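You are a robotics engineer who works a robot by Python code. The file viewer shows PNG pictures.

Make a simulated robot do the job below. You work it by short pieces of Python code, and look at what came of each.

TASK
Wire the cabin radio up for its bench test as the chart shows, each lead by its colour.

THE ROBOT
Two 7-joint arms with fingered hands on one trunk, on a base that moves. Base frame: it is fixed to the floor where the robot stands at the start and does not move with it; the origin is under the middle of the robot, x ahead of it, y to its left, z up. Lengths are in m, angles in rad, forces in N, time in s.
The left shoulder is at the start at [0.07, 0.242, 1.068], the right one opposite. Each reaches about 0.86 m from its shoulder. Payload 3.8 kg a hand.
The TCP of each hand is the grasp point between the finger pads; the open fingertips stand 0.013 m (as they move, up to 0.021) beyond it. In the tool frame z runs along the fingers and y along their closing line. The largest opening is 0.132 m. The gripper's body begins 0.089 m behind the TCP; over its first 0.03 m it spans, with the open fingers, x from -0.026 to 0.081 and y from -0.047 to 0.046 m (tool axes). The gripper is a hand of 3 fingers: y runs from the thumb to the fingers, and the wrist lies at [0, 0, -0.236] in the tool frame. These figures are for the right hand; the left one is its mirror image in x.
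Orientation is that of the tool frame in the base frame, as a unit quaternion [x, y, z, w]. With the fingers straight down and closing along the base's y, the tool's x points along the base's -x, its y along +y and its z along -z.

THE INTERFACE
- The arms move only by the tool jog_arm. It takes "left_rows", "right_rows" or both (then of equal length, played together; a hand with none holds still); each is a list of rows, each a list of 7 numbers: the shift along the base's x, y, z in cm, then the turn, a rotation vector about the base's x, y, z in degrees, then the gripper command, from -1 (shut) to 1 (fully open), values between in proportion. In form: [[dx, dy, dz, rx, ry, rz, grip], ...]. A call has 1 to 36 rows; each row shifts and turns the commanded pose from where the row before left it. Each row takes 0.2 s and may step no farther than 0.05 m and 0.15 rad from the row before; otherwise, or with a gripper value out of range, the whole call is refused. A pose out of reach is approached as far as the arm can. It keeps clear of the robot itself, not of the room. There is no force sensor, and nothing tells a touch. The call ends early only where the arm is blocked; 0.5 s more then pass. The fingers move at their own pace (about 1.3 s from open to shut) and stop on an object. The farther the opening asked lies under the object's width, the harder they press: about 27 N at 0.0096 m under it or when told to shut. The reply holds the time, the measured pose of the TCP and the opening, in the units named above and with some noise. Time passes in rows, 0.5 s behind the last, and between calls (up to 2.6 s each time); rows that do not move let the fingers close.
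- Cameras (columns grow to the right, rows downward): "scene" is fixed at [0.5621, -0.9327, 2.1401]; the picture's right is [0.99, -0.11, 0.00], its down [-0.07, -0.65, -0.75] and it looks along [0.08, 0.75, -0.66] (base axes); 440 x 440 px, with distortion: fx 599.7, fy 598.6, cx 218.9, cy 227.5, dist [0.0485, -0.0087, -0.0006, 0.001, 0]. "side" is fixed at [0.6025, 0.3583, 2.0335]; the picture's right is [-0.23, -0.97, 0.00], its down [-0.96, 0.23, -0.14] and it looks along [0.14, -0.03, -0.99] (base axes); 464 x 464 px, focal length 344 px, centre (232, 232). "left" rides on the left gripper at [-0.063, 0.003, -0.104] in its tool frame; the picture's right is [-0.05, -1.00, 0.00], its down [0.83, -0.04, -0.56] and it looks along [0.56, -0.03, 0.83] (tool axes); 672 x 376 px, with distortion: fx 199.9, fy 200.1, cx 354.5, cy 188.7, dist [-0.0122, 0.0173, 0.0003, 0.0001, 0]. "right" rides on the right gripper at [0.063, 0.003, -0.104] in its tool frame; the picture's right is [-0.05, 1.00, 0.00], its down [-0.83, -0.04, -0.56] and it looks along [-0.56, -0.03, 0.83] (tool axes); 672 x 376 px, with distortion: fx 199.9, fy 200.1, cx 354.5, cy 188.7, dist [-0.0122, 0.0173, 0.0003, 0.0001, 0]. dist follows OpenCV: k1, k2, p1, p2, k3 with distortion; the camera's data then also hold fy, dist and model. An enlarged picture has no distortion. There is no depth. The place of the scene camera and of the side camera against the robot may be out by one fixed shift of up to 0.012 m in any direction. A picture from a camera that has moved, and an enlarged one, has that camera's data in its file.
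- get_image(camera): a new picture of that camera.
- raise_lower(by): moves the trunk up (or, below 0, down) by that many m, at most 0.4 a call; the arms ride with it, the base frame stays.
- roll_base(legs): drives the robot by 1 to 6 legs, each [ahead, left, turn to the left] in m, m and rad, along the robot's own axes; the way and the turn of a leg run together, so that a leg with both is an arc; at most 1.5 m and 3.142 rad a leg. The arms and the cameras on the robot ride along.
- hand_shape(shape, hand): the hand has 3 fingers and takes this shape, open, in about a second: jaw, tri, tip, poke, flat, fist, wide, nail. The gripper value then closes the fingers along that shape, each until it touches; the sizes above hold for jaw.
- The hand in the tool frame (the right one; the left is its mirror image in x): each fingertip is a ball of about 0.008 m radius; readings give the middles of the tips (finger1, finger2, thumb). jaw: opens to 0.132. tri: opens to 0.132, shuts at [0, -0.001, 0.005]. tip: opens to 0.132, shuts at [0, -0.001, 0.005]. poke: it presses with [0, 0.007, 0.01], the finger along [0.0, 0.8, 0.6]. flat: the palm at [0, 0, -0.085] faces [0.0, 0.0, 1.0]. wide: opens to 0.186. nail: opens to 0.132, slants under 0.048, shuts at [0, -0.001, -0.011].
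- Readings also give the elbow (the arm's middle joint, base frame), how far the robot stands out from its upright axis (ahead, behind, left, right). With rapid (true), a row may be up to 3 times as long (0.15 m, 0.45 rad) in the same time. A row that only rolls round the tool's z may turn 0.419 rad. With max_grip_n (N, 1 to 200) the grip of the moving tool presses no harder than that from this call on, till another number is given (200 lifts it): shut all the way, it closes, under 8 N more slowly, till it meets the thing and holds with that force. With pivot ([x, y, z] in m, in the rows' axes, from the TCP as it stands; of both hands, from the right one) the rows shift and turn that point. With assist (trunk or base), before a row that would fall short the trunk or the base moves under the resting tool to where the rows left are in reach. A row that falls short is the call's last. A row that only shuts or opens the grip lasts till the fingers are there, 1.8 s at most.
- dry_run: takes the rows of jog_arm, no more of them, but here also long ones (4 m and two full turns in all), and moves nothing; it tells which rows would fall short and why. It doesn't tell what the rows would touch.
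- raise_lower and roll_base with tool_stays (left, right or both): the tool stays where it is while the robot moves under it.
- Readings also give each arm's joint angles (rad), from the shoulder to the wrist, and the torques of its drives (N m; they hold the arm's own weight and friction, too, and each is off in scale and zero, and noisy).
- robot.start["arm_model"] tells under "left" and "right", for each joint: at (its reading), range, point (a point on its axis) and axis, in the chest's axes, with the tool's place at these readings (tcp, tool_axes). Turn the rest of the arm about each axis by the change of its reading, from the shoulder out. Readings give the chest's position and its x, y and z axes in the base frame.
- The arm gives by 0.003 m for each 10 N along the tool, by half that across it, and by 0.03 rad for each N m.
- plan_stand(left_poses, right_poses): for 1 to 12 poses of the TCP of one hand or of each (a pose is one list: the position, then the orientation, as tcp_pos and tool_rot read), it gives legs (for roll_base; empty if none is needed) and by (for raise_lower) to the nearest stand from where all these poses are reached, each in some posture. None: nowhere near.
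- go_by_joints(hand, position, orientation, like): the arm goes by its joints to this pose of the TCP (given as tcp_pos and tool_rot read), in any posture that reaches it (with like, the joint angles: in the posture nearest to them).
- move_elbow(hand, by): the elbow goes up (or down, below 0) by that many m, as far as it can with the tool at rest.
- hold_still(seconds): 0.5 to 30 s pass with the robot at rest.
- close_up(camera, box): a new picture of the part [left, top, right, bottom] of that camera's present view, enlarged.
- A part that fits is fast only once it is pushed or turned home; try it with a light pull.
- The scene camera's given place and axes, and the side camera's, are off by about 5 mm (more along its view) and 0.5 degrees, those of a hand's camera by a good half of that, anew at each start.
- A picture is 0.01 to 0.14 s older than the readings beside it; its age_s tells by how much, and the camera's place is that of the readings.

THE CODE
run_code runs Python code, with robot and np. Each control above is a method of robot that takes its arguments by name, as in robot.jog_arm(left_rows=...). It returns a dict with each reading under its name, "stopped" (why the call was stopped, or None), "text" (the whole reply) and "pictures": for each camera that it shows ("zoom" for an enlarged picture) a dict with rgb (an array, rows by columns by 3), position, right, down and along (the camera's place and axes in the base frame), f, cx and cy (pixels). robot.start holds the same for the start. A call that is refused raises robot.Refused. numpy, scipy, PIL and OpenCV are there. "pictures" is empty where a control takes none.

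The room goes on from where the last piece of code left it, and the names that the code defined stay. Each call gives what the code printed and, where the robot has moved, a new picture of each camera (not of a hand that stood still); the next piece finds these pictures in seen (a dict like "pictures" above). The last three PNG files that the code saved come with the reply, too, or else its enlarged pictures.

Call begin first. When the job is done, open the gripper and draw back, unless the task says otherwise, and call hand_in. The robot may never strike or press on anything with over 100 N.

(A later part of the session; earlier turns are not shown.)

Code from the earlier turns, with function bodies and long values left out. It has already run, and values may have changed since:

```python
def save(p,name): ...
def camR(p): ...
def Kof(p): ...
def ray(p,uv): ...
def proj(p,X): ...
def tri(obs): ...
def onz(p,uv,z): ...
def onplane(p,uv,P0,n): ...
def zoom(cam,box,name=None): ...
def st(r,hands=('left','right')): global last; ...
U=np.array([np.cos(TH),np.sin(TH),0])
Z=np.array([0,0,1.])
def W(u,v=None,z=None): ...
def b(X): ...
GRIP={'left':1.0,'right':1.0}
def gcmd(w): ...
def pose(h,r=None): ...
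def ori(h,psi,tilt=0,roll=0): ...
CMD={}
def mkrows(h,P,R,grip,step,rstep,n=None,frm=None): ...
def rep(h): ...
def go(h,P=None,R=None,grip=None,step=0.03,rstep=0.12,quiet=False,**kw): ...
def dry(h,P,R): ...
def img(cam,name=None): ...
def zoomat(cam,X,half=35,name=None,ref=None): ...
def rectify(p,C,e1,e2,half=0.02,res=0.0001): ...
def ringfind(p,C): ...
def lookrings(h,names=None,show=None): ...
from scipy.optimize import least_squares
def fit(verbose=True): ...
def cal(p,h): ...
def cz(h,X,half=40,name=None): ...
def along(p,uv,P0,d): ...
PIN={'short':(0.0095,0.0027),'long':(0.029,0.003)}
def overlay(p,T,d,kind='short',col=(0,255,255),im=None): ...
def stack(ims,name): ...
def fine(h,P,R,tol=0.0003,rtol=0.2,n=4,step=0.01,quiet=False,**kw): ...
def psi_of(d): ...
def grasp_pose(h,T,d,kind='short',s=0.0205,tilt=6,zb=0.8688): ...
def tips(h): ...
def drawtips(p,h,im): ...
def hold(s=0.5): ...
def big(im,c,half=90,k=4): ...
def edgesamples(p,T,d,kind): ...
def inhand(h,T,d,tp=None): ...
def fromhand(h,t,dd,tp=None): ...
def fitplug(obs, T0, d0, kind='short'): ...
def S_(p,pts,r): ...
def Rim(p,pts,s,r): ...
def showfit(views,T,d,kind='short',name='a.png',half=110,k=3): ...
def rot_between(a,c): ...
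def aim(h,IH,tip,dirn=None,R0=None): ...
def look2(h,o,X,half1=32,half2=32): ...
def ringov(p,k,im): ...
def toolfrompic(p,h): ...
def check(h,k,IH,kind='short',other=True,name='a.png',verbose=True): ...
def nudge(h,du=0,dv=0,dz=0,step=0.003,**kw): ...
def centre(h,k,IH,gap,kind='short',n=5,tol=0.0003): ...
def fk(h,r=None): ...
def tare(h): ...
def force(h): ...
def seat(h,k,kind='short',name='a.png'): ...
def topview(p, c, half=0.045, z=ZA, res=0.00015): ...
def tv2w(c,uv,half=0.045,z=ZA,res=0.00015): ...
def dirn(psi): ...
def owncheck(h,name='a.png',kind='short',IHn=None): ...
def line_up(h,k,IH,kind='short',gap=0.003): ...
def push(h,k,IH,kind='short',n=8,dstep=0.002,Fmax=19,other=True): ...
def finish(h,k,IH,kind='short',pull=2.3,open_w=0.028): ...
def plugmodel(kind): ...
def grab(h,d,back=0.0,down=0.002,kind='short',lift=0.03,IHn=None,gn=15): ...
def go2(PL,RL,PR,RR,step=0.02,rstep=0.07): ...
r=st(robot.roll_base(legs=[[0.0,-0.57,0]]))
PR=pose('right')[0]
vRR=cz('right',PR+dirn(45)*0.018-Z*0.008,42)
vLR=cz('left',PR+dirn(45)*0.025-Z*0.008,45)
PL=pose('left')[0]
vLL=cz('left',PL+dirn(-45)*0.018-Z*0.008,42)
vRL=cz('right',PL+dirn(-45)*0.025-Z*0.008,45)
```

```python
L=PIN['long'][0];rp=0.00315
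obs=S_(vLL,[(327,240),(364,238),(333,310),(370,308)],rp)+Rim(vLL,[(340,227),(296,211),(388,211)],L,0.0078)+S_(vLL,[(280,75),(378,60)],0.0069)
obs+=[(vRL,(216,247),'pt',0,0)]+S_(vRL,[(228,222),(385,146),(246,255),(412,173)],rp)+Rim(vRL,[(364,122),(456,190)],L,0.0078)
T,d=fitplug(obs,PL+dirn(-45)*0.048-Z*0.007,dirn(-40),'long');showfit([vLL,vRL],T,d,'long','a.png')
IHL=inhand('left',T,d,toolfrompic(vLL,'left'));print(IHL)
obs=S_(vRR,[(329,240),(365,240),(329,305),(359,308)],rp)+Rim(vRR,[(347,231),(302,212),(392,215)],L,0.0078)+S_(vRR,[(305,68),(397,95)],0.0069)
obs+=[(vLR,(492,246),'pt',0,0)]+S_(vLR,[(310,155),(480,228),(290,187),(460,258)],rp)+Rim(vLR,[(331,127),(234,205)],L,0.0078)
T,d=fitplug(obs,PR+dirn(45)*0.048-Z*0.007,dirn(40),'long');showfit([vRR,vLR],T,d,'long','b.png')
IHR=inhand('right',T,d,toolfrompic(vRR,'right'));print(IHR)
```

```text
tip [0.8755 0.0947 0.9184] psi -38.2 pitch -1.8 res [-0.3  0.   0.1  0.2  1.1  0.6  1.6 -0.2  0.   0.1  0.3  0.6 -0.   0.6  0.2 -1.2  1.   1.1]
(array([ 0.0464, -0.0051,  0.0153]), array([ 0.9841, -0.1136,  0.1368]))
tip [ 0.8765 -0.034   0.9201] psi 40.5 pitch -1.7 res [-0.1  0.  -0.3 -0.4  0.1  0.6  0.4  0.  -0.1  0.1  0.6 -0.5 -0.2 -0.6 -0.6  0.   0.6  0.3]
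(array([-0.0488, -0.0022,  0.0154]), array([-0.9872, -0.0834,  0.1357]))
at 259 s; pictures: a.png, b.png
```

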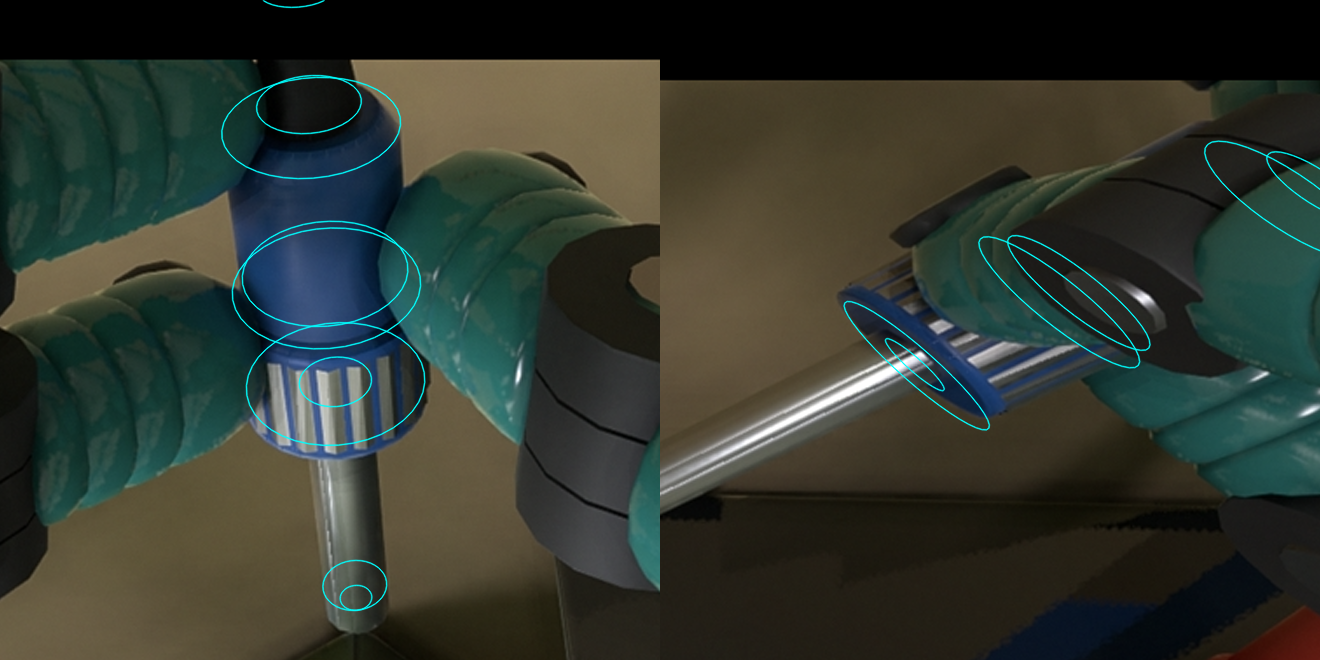

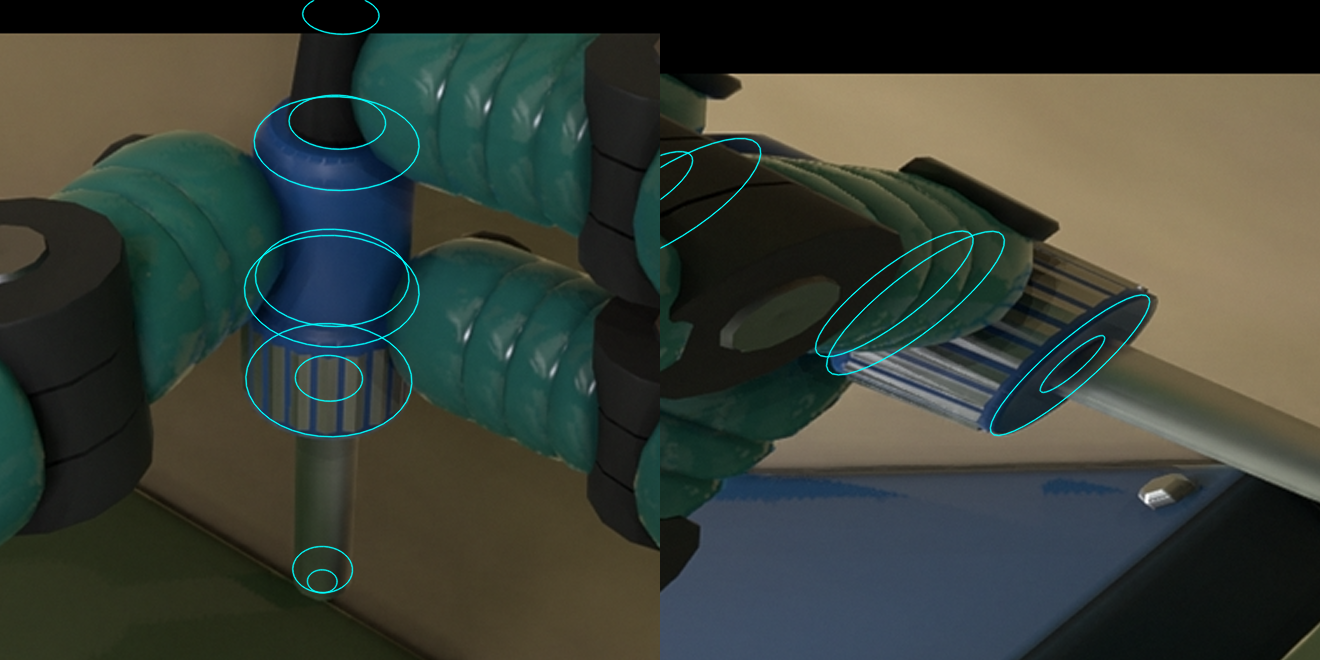

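```python
def fitplug2(own,oth,T0,d0,kind,freeL=True):
    L0=PIN[kind][0];e1=np.cross(d0,Z);e1/=np.linalg.norm(e1);e2=np.cross(e1,d0)
    def un(x):
        d=d0+x[3]*e1+x[4]*e2;return T0+x[:3],d/np.linalg.norm(d)
    obs=own+oth;rays=[ray(o[0],o[1]) for o in obs];a=np.linspace(0,2*np.pi,1440)
    def res(x):
        T,d=un(x);out=[]
        for i,((p,uv,ty,s,r),(o,v)) in enumerate(zip(obs,rays)):
            if i>=len(own): o=o+x[5:8]
            if s>=L0-1e-6: s=s+x[8]
            C=T-d*s
            if ty=='pt': out+=list(np.cross(C-o,v))
            elif ty=='sil':
                n=np.cross(v,d);n/=np.linalg.norm(n);out.append(abs((C-o)@n)-r)
            elif ty=='rim':
                f1=np.cross(d,Z);f1/=np.linalg.norm(f1);f2=np.cross(f1,d)
                Xs=C+r*(np.outer(np.cos(a),f1)+np.outer(np.sin(a),f2));out.append(np.linalg.norm(np.cross(Xs-o,v),axis=1).min())
        return np.array(out+list(x[5:8]*0.15)+[x[8]*(0.1 if freeL else 10)]+list(x[:3]*0.005)+list(x[3:5]*0.0002))*1000
    s=least_squares(res,np.zeros(9),x_scale=[1e-3]*3+[0.03]*2+[1e-3]*4);T,d=un(s.x)
    print('tip',b(T),'psi %.1f pitch %.1f'%(psi_of(d),np.degrees(np.arcsin(d[2]))),'off',b(s.x[5:8])*1000,'L',L0+s.x[8],'res',np.round(s.fun[:-9],1))
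    return T,d,s.x[5:8]
def shifted(p,o): q=dict(p);q['position']=p['position']+o;return q
own=S_(vLL,[(327,240),(364,238),(333,310),(370,308)],rp)+Rim(vLL,[(340,227),(296,211),(388,211)],L,0.0078)+S_(vLL,[(280,75),(378,60)],0.0069)+Rim(vLL,[(352,329)],0.0015,0.003)
oth=[(vRL,(216,247),'pt',0,0)]+S_(vRL,[(228,222),(385,146),(246,255),(412,173)],rp)+Rim(vRL,[(364,122),(456,190)],L,0.0078)
T,d,o=fitplug2(own,oth,PL+dirn(-45)*0.048-Z*0.007,dirn(-40),'long');showfit([vLL,shifted(vRL,o)],T,d,'long','a.png')
IHL=inhand('left',T,d,toolfrompic(vLL,'left'));print(IHL)
own=S_(vRR,[(329,240),(365,240),(329,305),(359,308)],rp)+Rim(vRR,[(347,231),(302,212),(392,215)],L,0.0078)+S_(vRR,[(305,68),(397,95)],0.0069)+Rim(vRR,[(343,325)],0.0015,0.003)
oth=[(vLR,(492,246),'pt',0,0)]+S_(vLR,[(310,155),(480,228),(290,187),(460,258)],rp)+Rim(vLR,[(331,127),(234,205)],L,0.0078)
T,d,o=fitplug2(own,oth,PR+dirn(45)*0.048-Z*0.007,dirn(40),'long');showfit([vRR,shifted(vLR,o)],T,d,'long','b.png')
IHR=inhand('right',T,d,toolfrompic(vRR,'right'));print(IHR)
```

```text
tip [0.8766 0.0942 0.9205] psi -38.1 pitch 0.4 off [2.5681 0.2483 1.0815] L 0.030117516155617446 res [-0.2 -0.2  0.1 -0.   0.2  0.1  0.5  0.  -0.2  0.1 -0.2  0.  -0.  -0.  -0.3  0.1 -0.4  0.2  0.4]
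(array([ 0.0479, -0.0055,  0.0133]), array([ 0.9886, -0.1149,  0.0973]))
tip [ 0.8763 -0.0342  0.9212] psi 40.5 pitch -0.9 off [ 0.3064 -0.1507  0.8441] L 0.029634796843368533 res [-0.1  0.  -0.3 -0.4  0.3  0.2  0.2 -0.  -0.   0.2  0.4  0.6 -0.1 -0.4 -0.5 -0.4 -0.1  0.4  0.4]
(array([-0.0486, -0.0022,  0.0143]), array([-0.989 , -0.083 ,  0.1225]))
at 259 s; pictures: a.png, b.png
```

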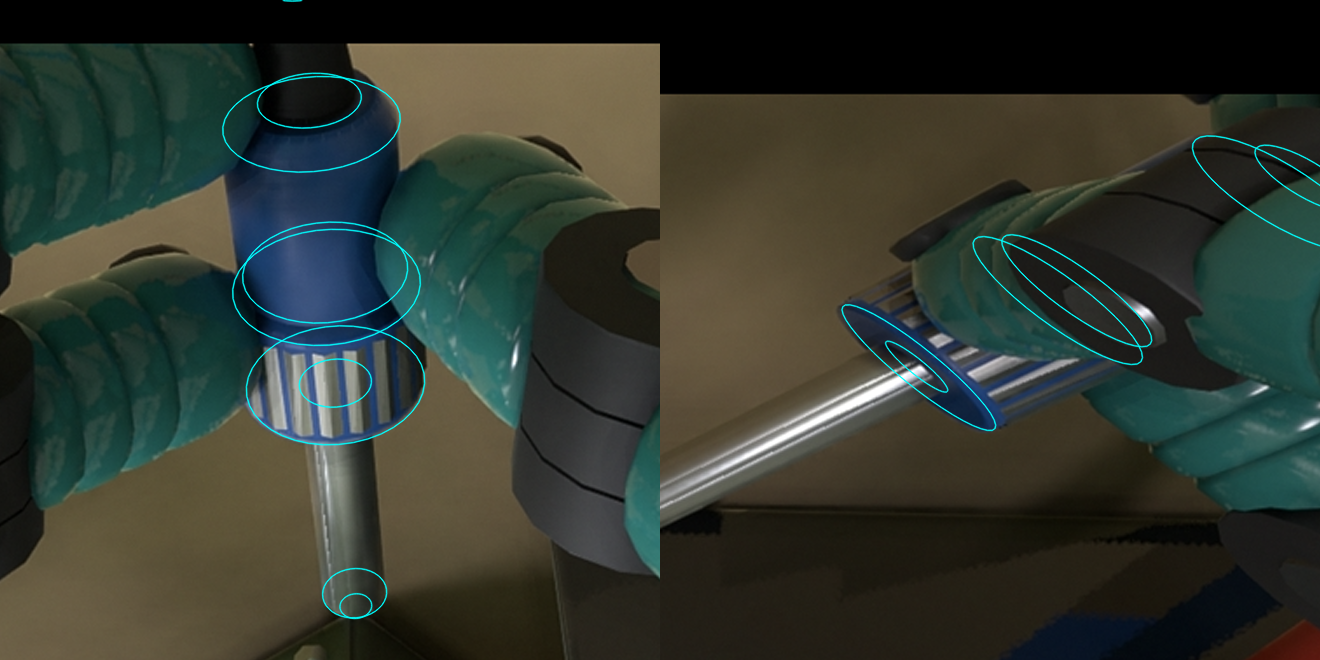

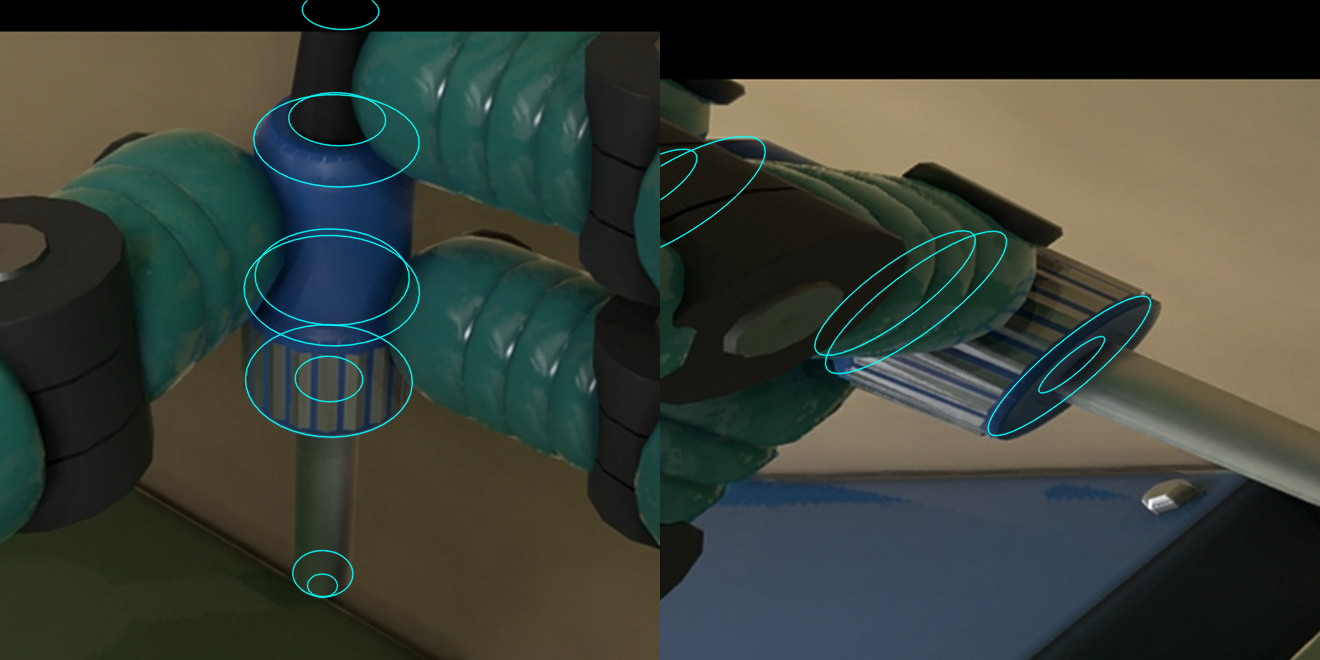

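```python
go('left',W(0.86,0.125,0.925),ori('left',-6,6),step=0.012,quiet=True)
line_up('right','COM',IHR,'long')
e,vs=check('right','COM',IHR,'long')
```

```text
tip-ring mm [-7.6  1.6 -0.2] ring off [-0.   1.2  0. ] sc 0.89 psi -0.2 pitch 0.2 w 0.008 lead [ 0.7 -2.7  0.3]
tip-ring mm [-2.6 -0.8 -0.5] ring off [ 0.   0.  -0.9] sc 0.87 psi -0.3 pitch 0.1 w 0.008 lead [ 0.3 -0.8  1.7]
tip-ring mm [-2.9  0.3 -0. ] ring off [ 0.  -0.3  0.3] sc 0.86 psi -0.3 pitch 0.2 w 0.008 lead [ 0.3 -1.   0.3]
at 262 s; pictures: scene, right, left, side, a.png
```

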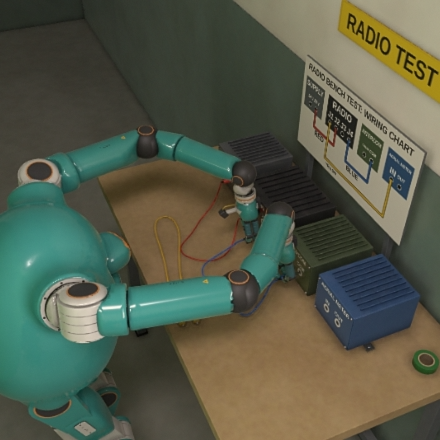

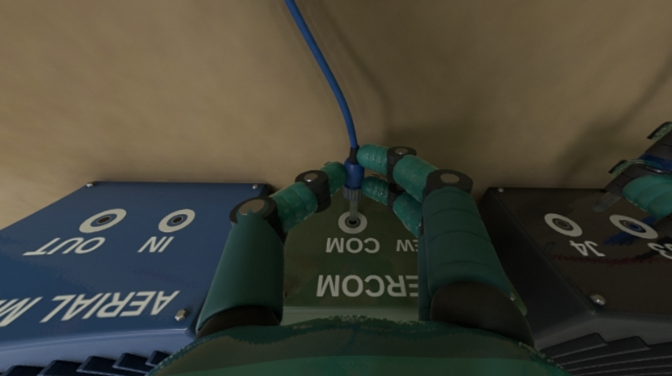

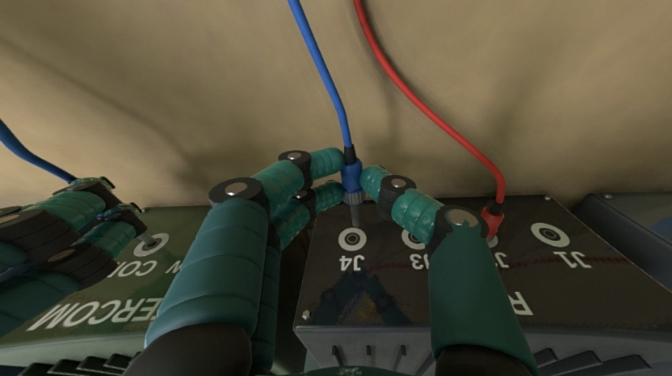

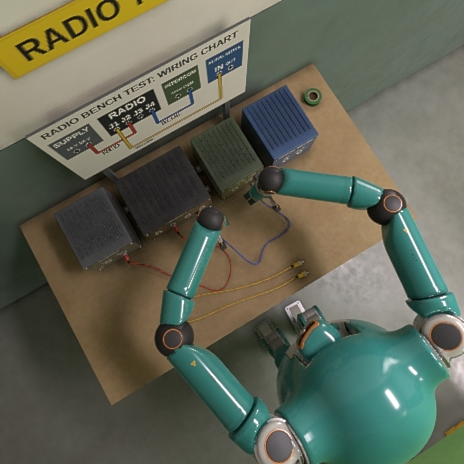

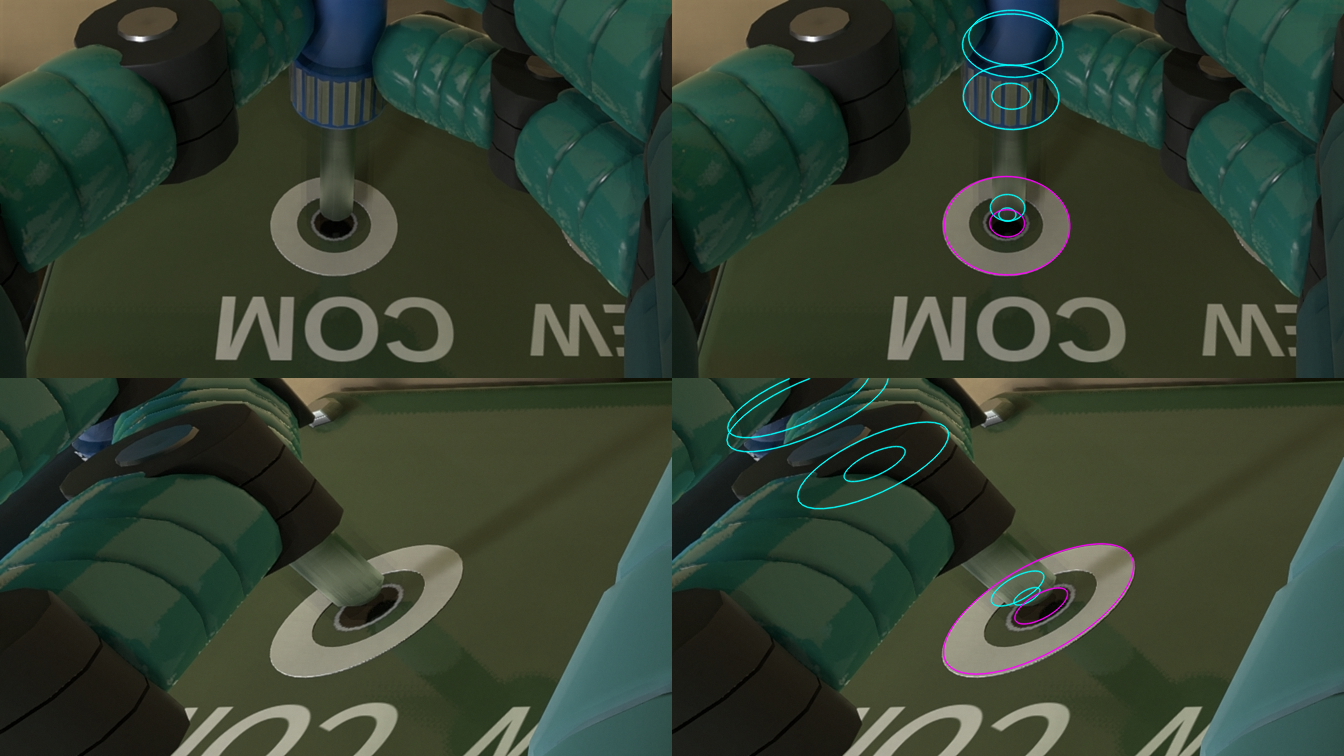

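```python
nudge('right',0,-0.0002,0.0009);tare('right')
e,vs=push('right','COM',IHR,'long',n=5,Fmax=9)
```

```text
0 F [ 0.6  0.3 -0.4] depth mm -1.0 w 0.008
1 F [ 0.6  0.4 -0.7] depth mm 1.2 w 0.008
2 F [ 0.7  0.5 -1. ] depth mm 3.5 w 0.008
3 F [ 0.7  0.3 -0.9] depth mm 6.4 w 0.008
4 F [ 0.4  0.4 -1.2] depth mm 7.8 w 0.008
tip-ring mm [ 9.2  0.1 -0.5] ring off [0.  0.1 0.5] sc 0.86 psi -0.3 pitch 0.2 w 0.008 lead [-1.7 -1.4  1.5]
at 266 s; pictures: scene, right, side, a.png
```

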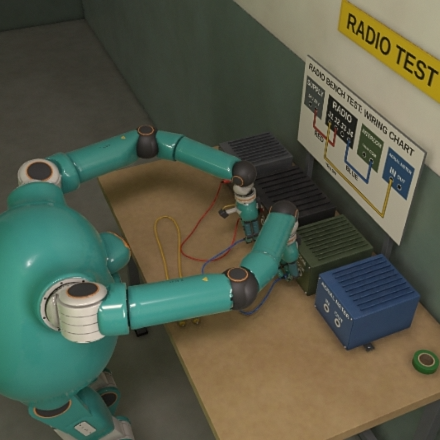

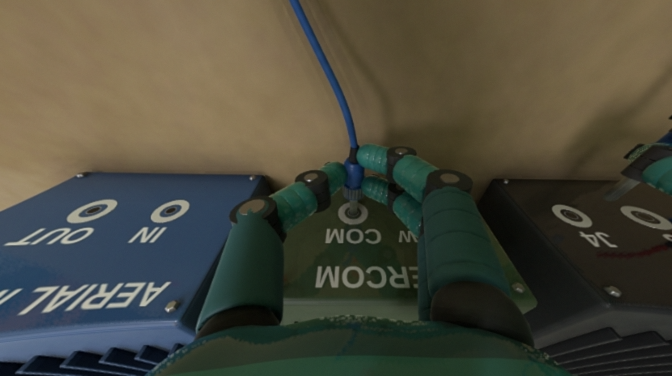

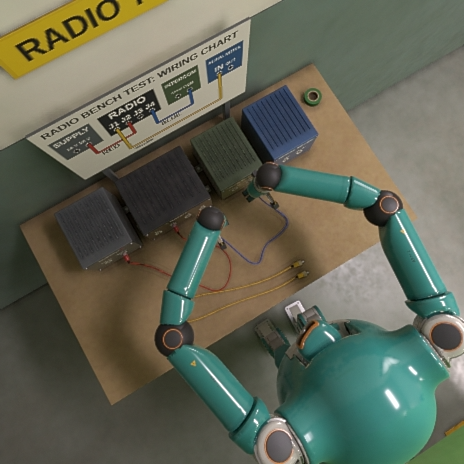

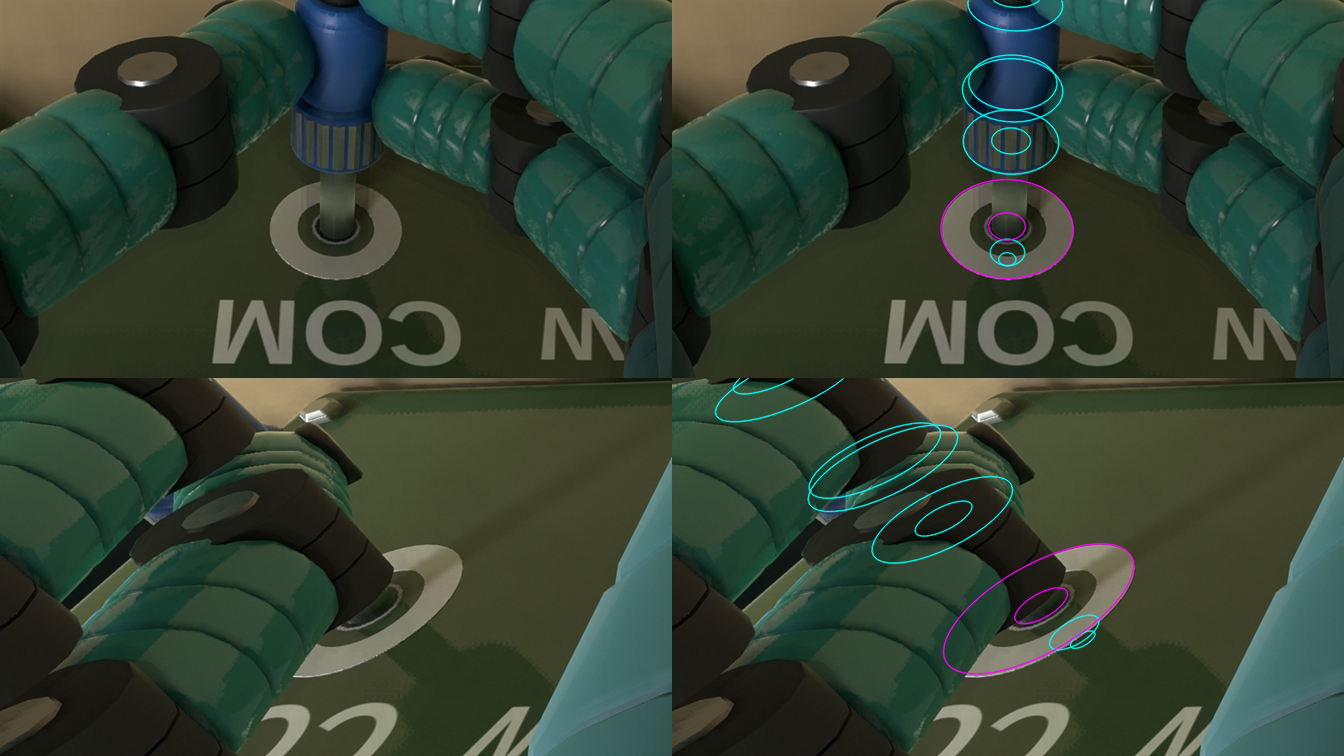

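```python
e,vs=push('right','COM',IHR,'long',n=17,Fmax=17)
```

```text
0 F [ 2.6  0.5 -1.1] depth mm 9.4 w 0.0079
1 F [ 4.3  0.  -0.6] depth mm 11.2 w 0.008
2 F [ 5.4  0.4 -1.1] depth mm 11.7 w 0.008
3 F [ 4.5  0.4 -1.1] depth mm 14.9 w 0.008
4 F [ 4.5  0.6 -1.2] depth mm 16.7 w 0.008
5 F [ 7.3  0.3 -1. ] depth mm 18.4 w 0.0079
6 F [10.3  1.  -1.2] depth mm 19.3 w 0.008
7 F [12.3  0.9 -2.1] depth mm 20.4 w 0.008
8 F [14.8  1.3 -2.1] depth mm 20.9 w 0.008
9 F [12.   0.6 -2. ] depth mm 25.0 w 0.008
10 F [11.7  1.1 -1.8] depth mm 26.6 w 0.008
11 F [11.5  0.5 -2.3] depth mm 28.2 w 0.008
12 F [12.1  1.3 -2.6] depth mm 29.6 w 0.008
13 F [15.   2.1 -2.3] depth mm 31.0 w 0.008
14 F [21.2  3.2 -3.2] depth mm 31.4 w 0.008
ring not found 0.21520469
tip-ring mm [30.9  0.9  0. ] ring off [0. 0. 0.] sc 0.22 psi -0.2 pitch -0.6 w 0.008 lead [ 6.4 -2.2  0.8]
at 275 s; pictures: scene, right, side, a.png
```

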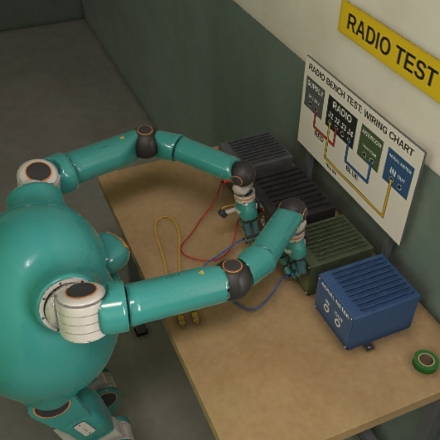

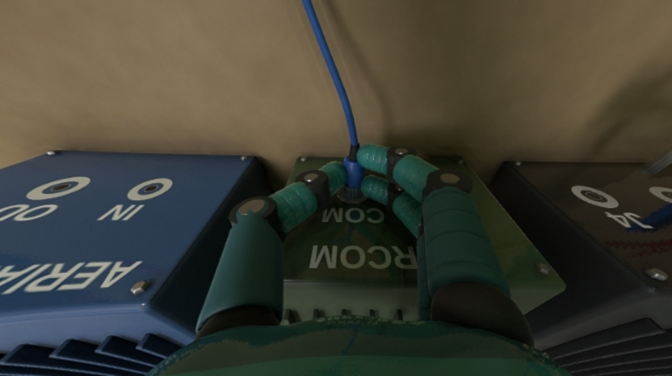

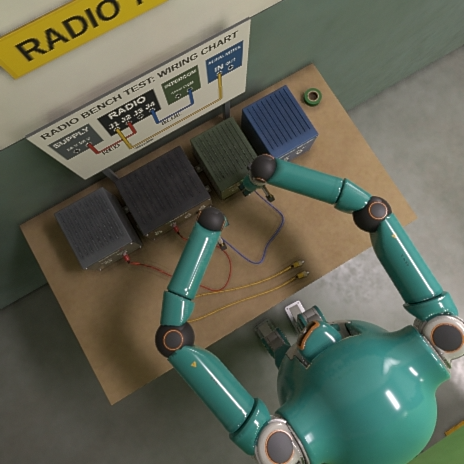

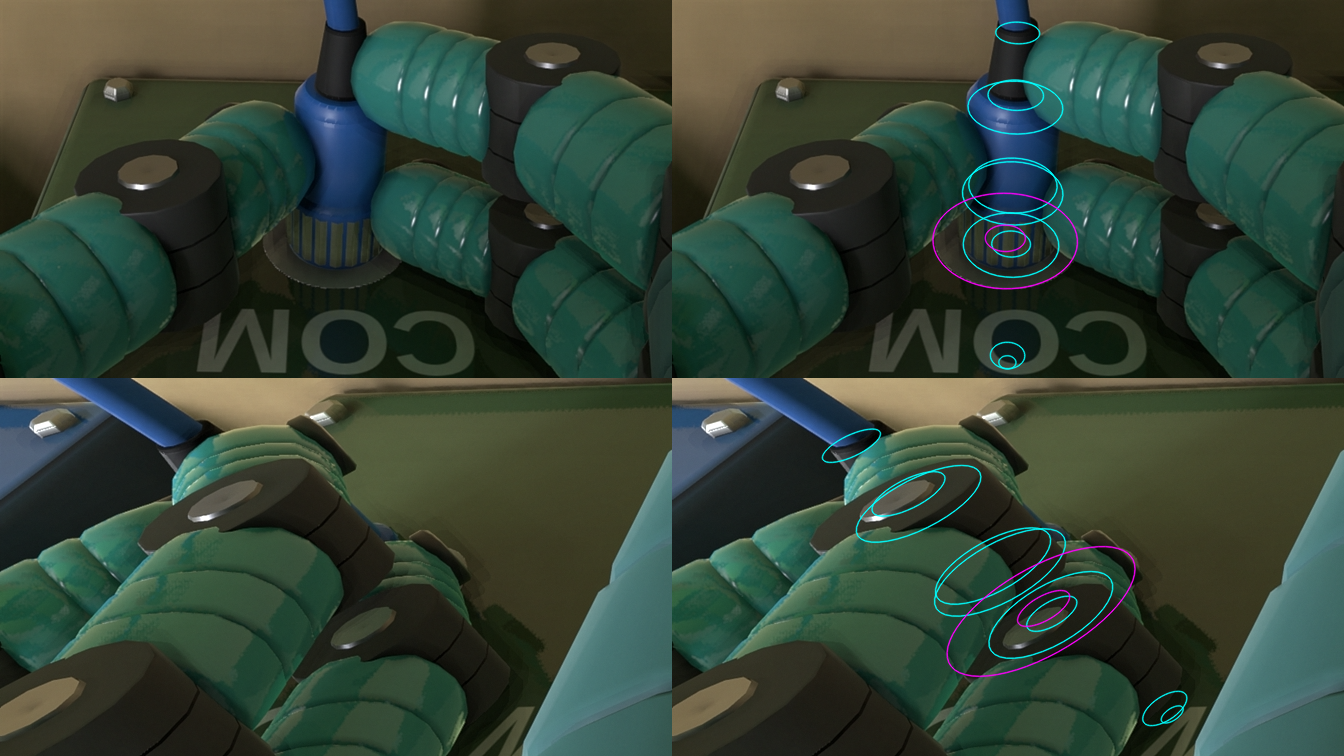

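```python
finish('right','COM',IHR,'long')
go('right',W(0.86,-0.06,0.98),ori('right',0,6),grip=gcmd(0.06),quiet=True)
stack([seat('left','COM','long',name=None),seat('right','COM','long',name=None)],'a.png')
```

```text
pull [-2.7 -0.4 -1. ] depth mm 29.5
ring not found 0.19269753
tip-ring mm [29.3  0.1  1.2] ring off [0. 0. 0.] sc 0.19 psi -0.4 pitch 0.3 w 0.0079 lead [-2.8 -1.5  0.3]
[-0.8 -0.5 -1.1]
[ 0.7  0.1 -2. ]
at 282 s; pictures: scene, right, side, b.png, a.png
```

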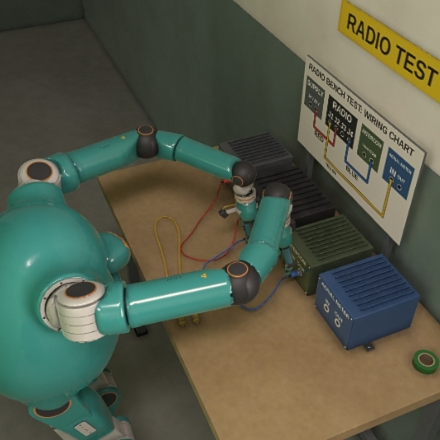

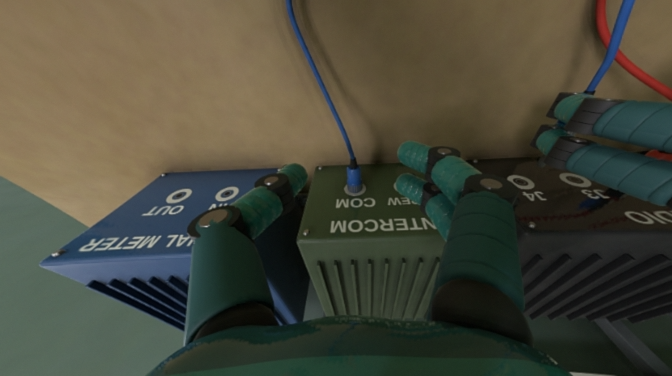

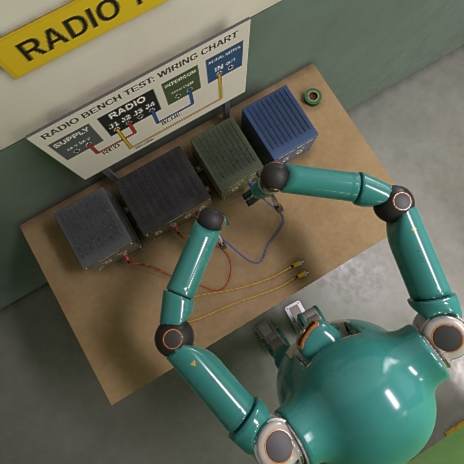

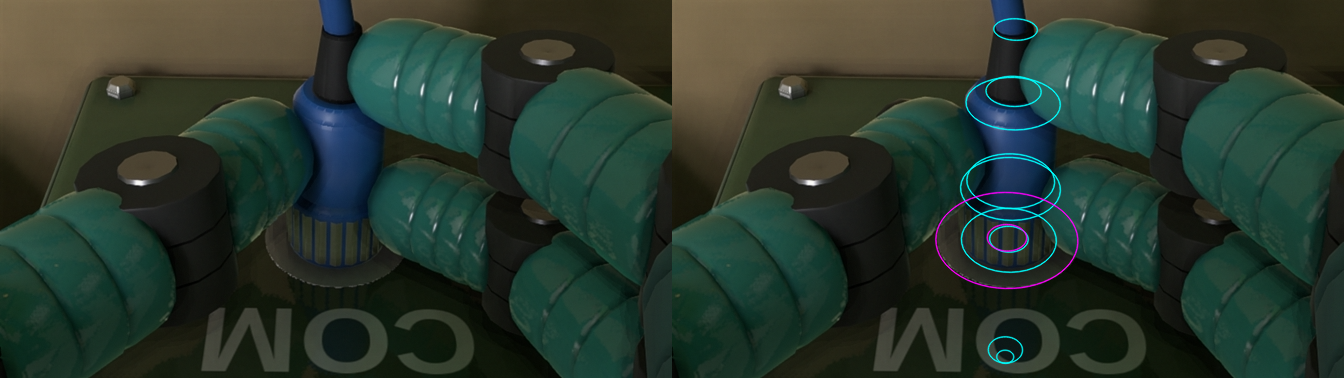

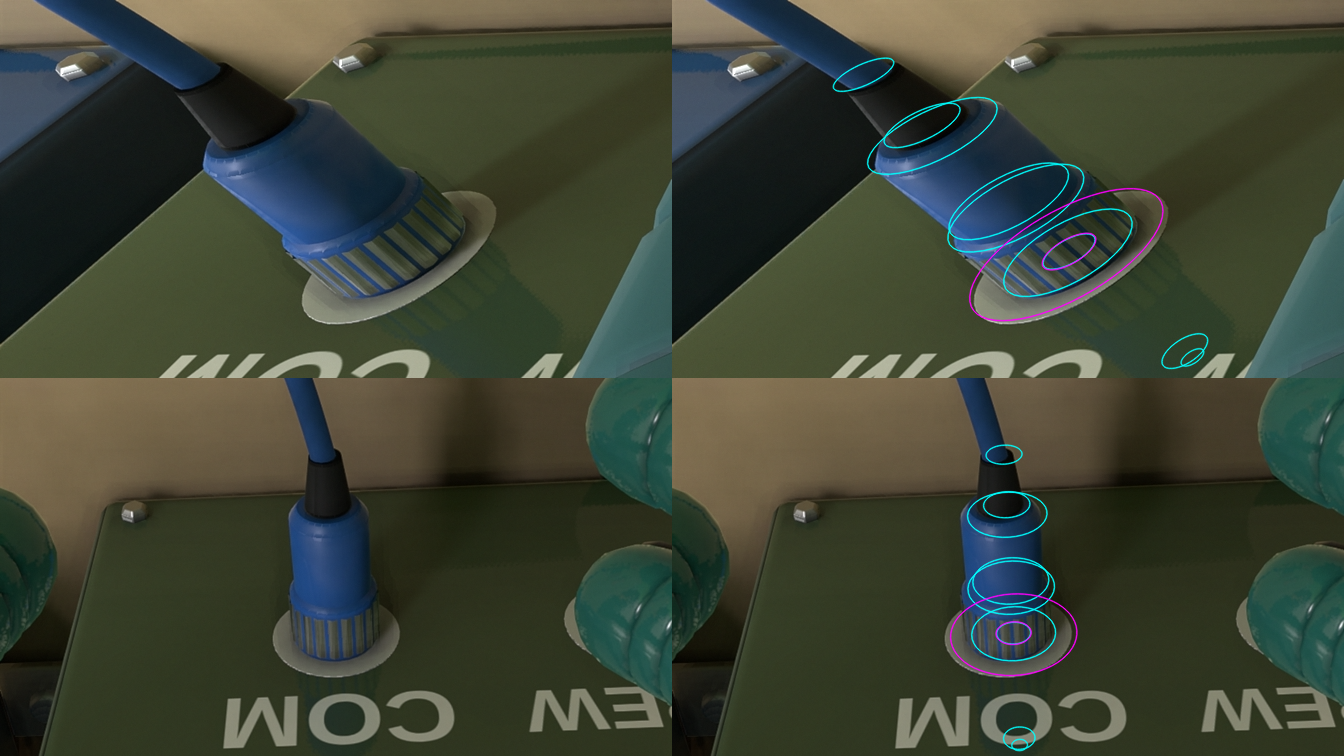

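```python
go('right',W(0.87,-0.08,0.955),ori('right',0,10),grip=gcmd(0.10),quiet=True)
line_up('left','J4',IHL,'long')
e,vs=check('left','J4',IHL,'long')
```

```text
tip-ring mm [-9.   0.9 -0.4] ring off [0.  0.9 0.5] sc 0.90 psi -0.2 pitch 0.3 w 0.009 lead [ 2.  -1.6  0.2]
tip-ring mm [-4.  -1.3 -0.7] ring off [-0.   0.2 -0.2] sc 0.87 psi -0.2 pitch 0.2 w 0.009 lead [3.  0.3 1.5]
tip-ring mm [-3.3  0.1  0.4] ring off [ 0.   0.7 -0.8] sc 0.86 psi -0.2 pitch 0.4 w 0.009 lead [ 2.9 -0.6  1.4]
at 285 s; pictures: scene, right, left, side, a.png
```

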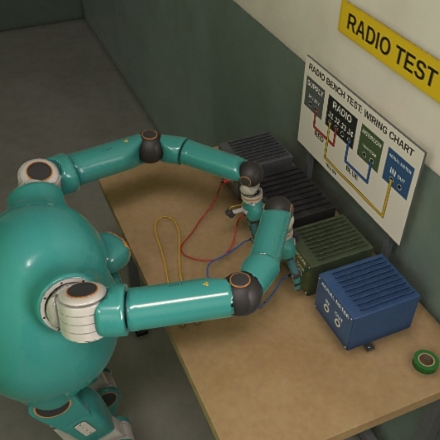

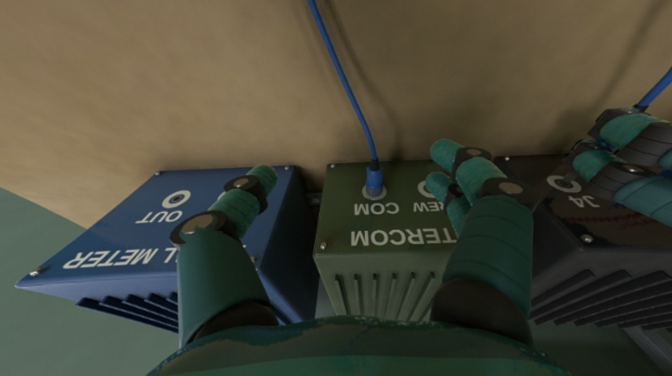

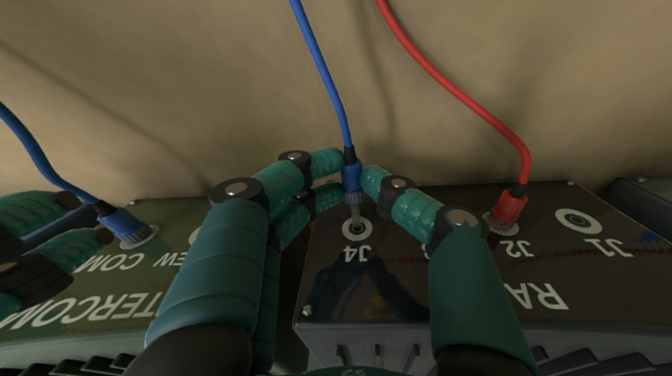

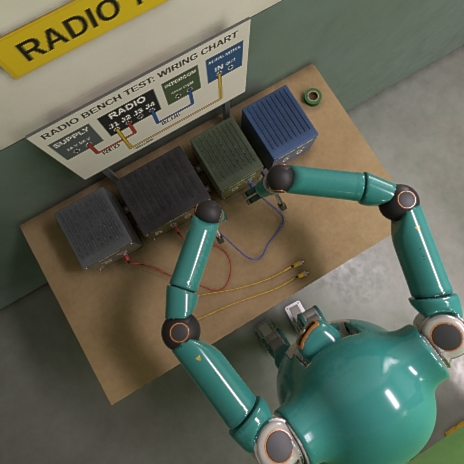

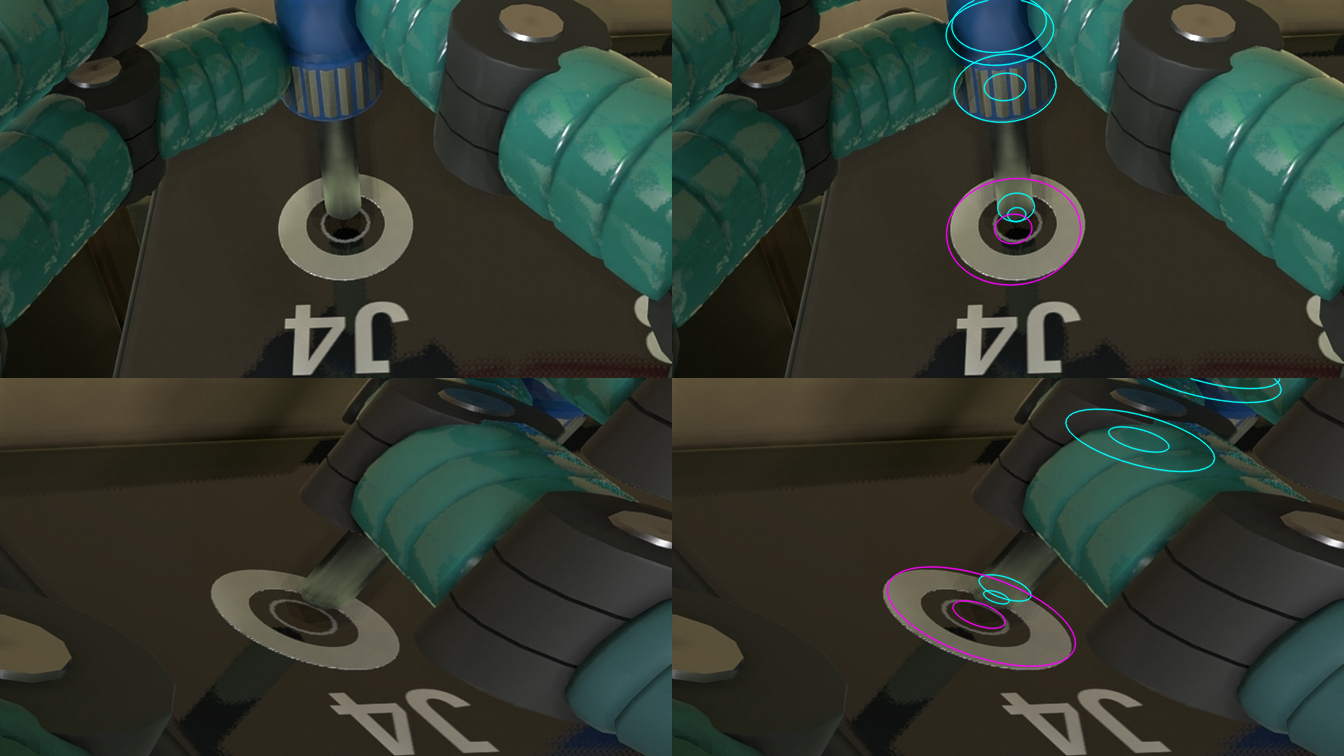

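```python
nudge('left',0,0.0002,0.0);tare('left')
e,vs=push('left','J4',IHL,'long',n=5,Fmax=5)
if force('left')[0]<4: e,vs=push('left','J4',IHL,'long',n=18,Fmax=18)
```

```text
0 F [-0.  -0.2  0.8] depth mm -0.3 w 0.009
1 F [-0.4  0.   1.4] depth mm 3.6 w 0.009
2 F [-0.2 -0.1  1.3] depth mm 5.4 w 0.009
3 F [-0.1 -0.1  1.3] depth mm 6.4 w 0.009
4 F [-0.3 -0.2  1.5] depth mm 8.1 w 0.009
tip-ring mm [ 7.3 -0.6 -0.6] ring off [-0.   0.7  1.4] sc 0.87 psi -0.2 pitch 0.4 w 0.009 lead [2.3 0.3 0.2]
0 F [-0.1 -0.2  1.2] depth mm 10.9 w 0.009
1 F [ 1.4 -0.2  0.8] depth mm 12.3 w 0.009
2 F [ 3.9 -1.3 -0.3] depth mm 12.0 w 0.0092
3 F [ 6.2 -2.5 -0.2] depth mm 16.0 w 0.0092
4 F [ 4.1 -1.   0.4] depth mm 19.2 w 0.0091
5 F [ 7.3 -2.8  0.4] depth mm 19.2 w 0.0091
6 F [ 9.6 -3.5  0.2] depth mm 20.6 w 0.0091
7 F [12.5 -4.6 -2.2] depth mm 21.4 w 0.0092
8 F [15.8 -5.7 -1.4] depth mm 20.6 w 0.0091
9 F [15.2 -5.1 -2.4] depth mm 25.6 w 0.0091
10 F [15.5 -6.4 -1.3] depth mm 26.9 w 0.0091
11 F [13.6 -4.4 -0.4] depth mm 29.1 w 0.0091
12 F [13.9 -4.6 -0.4] depth mm 31.8 w 0.0091
13 F [15.8 -5.5 -0.5] depth mm 33.7 w 0.0091
14 F [21.2 -7.  -3.1] depth mm 34.1 w 0.0092
ring not found 0.20073482
tip-ring mm [32.  -0.3 -0.5] ring off [0. 0. 0.] sc 0.20 psi -0.6 pitch -0.5 w 0.0092 lead [7.4 0.2 0.8]
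at 299 s; pictures: scene, left, side, a.png
```

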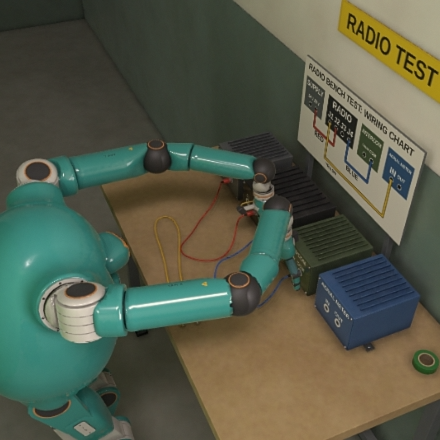

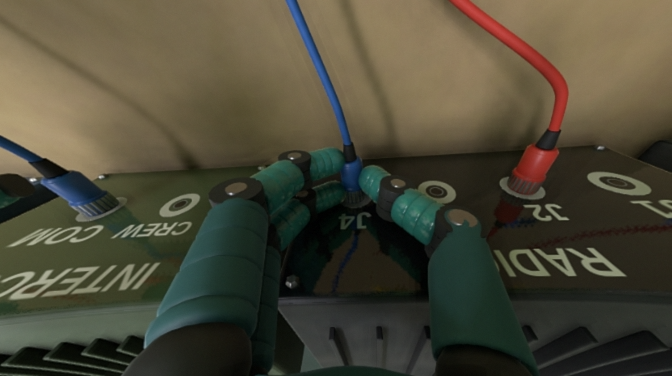

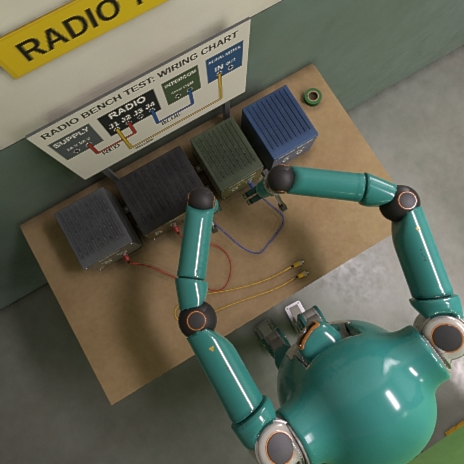

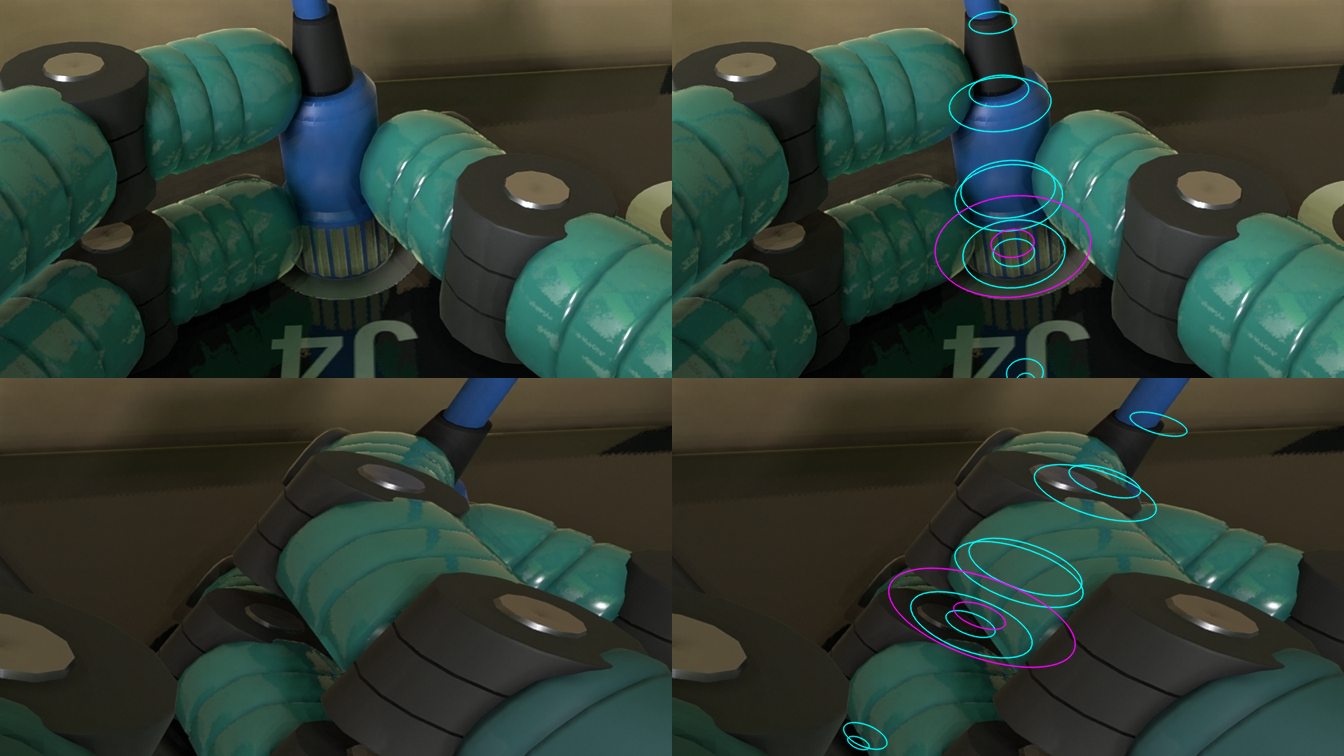

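```python
finish('left','J4',IHL,'long')
go('left',W(0.86,0.12,0.98),ori('left',0,6),grip=gcmd(0.06),quiet=True)
stack([seat('left','J4','long',name=None),seat('right','J4','long',name=None)],'a.png')
```

```text
pull [-2.6  0.8 -1.6] depth mm 31.2
ring not found 0.1967141
tip-ring mm [30.   2.2  0.4] ring off [0. 0. 0.] sc 0.20 psi -0.3 pitch 0.3 w 0.0093 lead [ 0.5 -2.   0.6]
[ 0.5 -0.7 -2. ]
[-0.7  0.2  1.2]
at 306 s; pictures: scene, left, side, b.png, a.png
```

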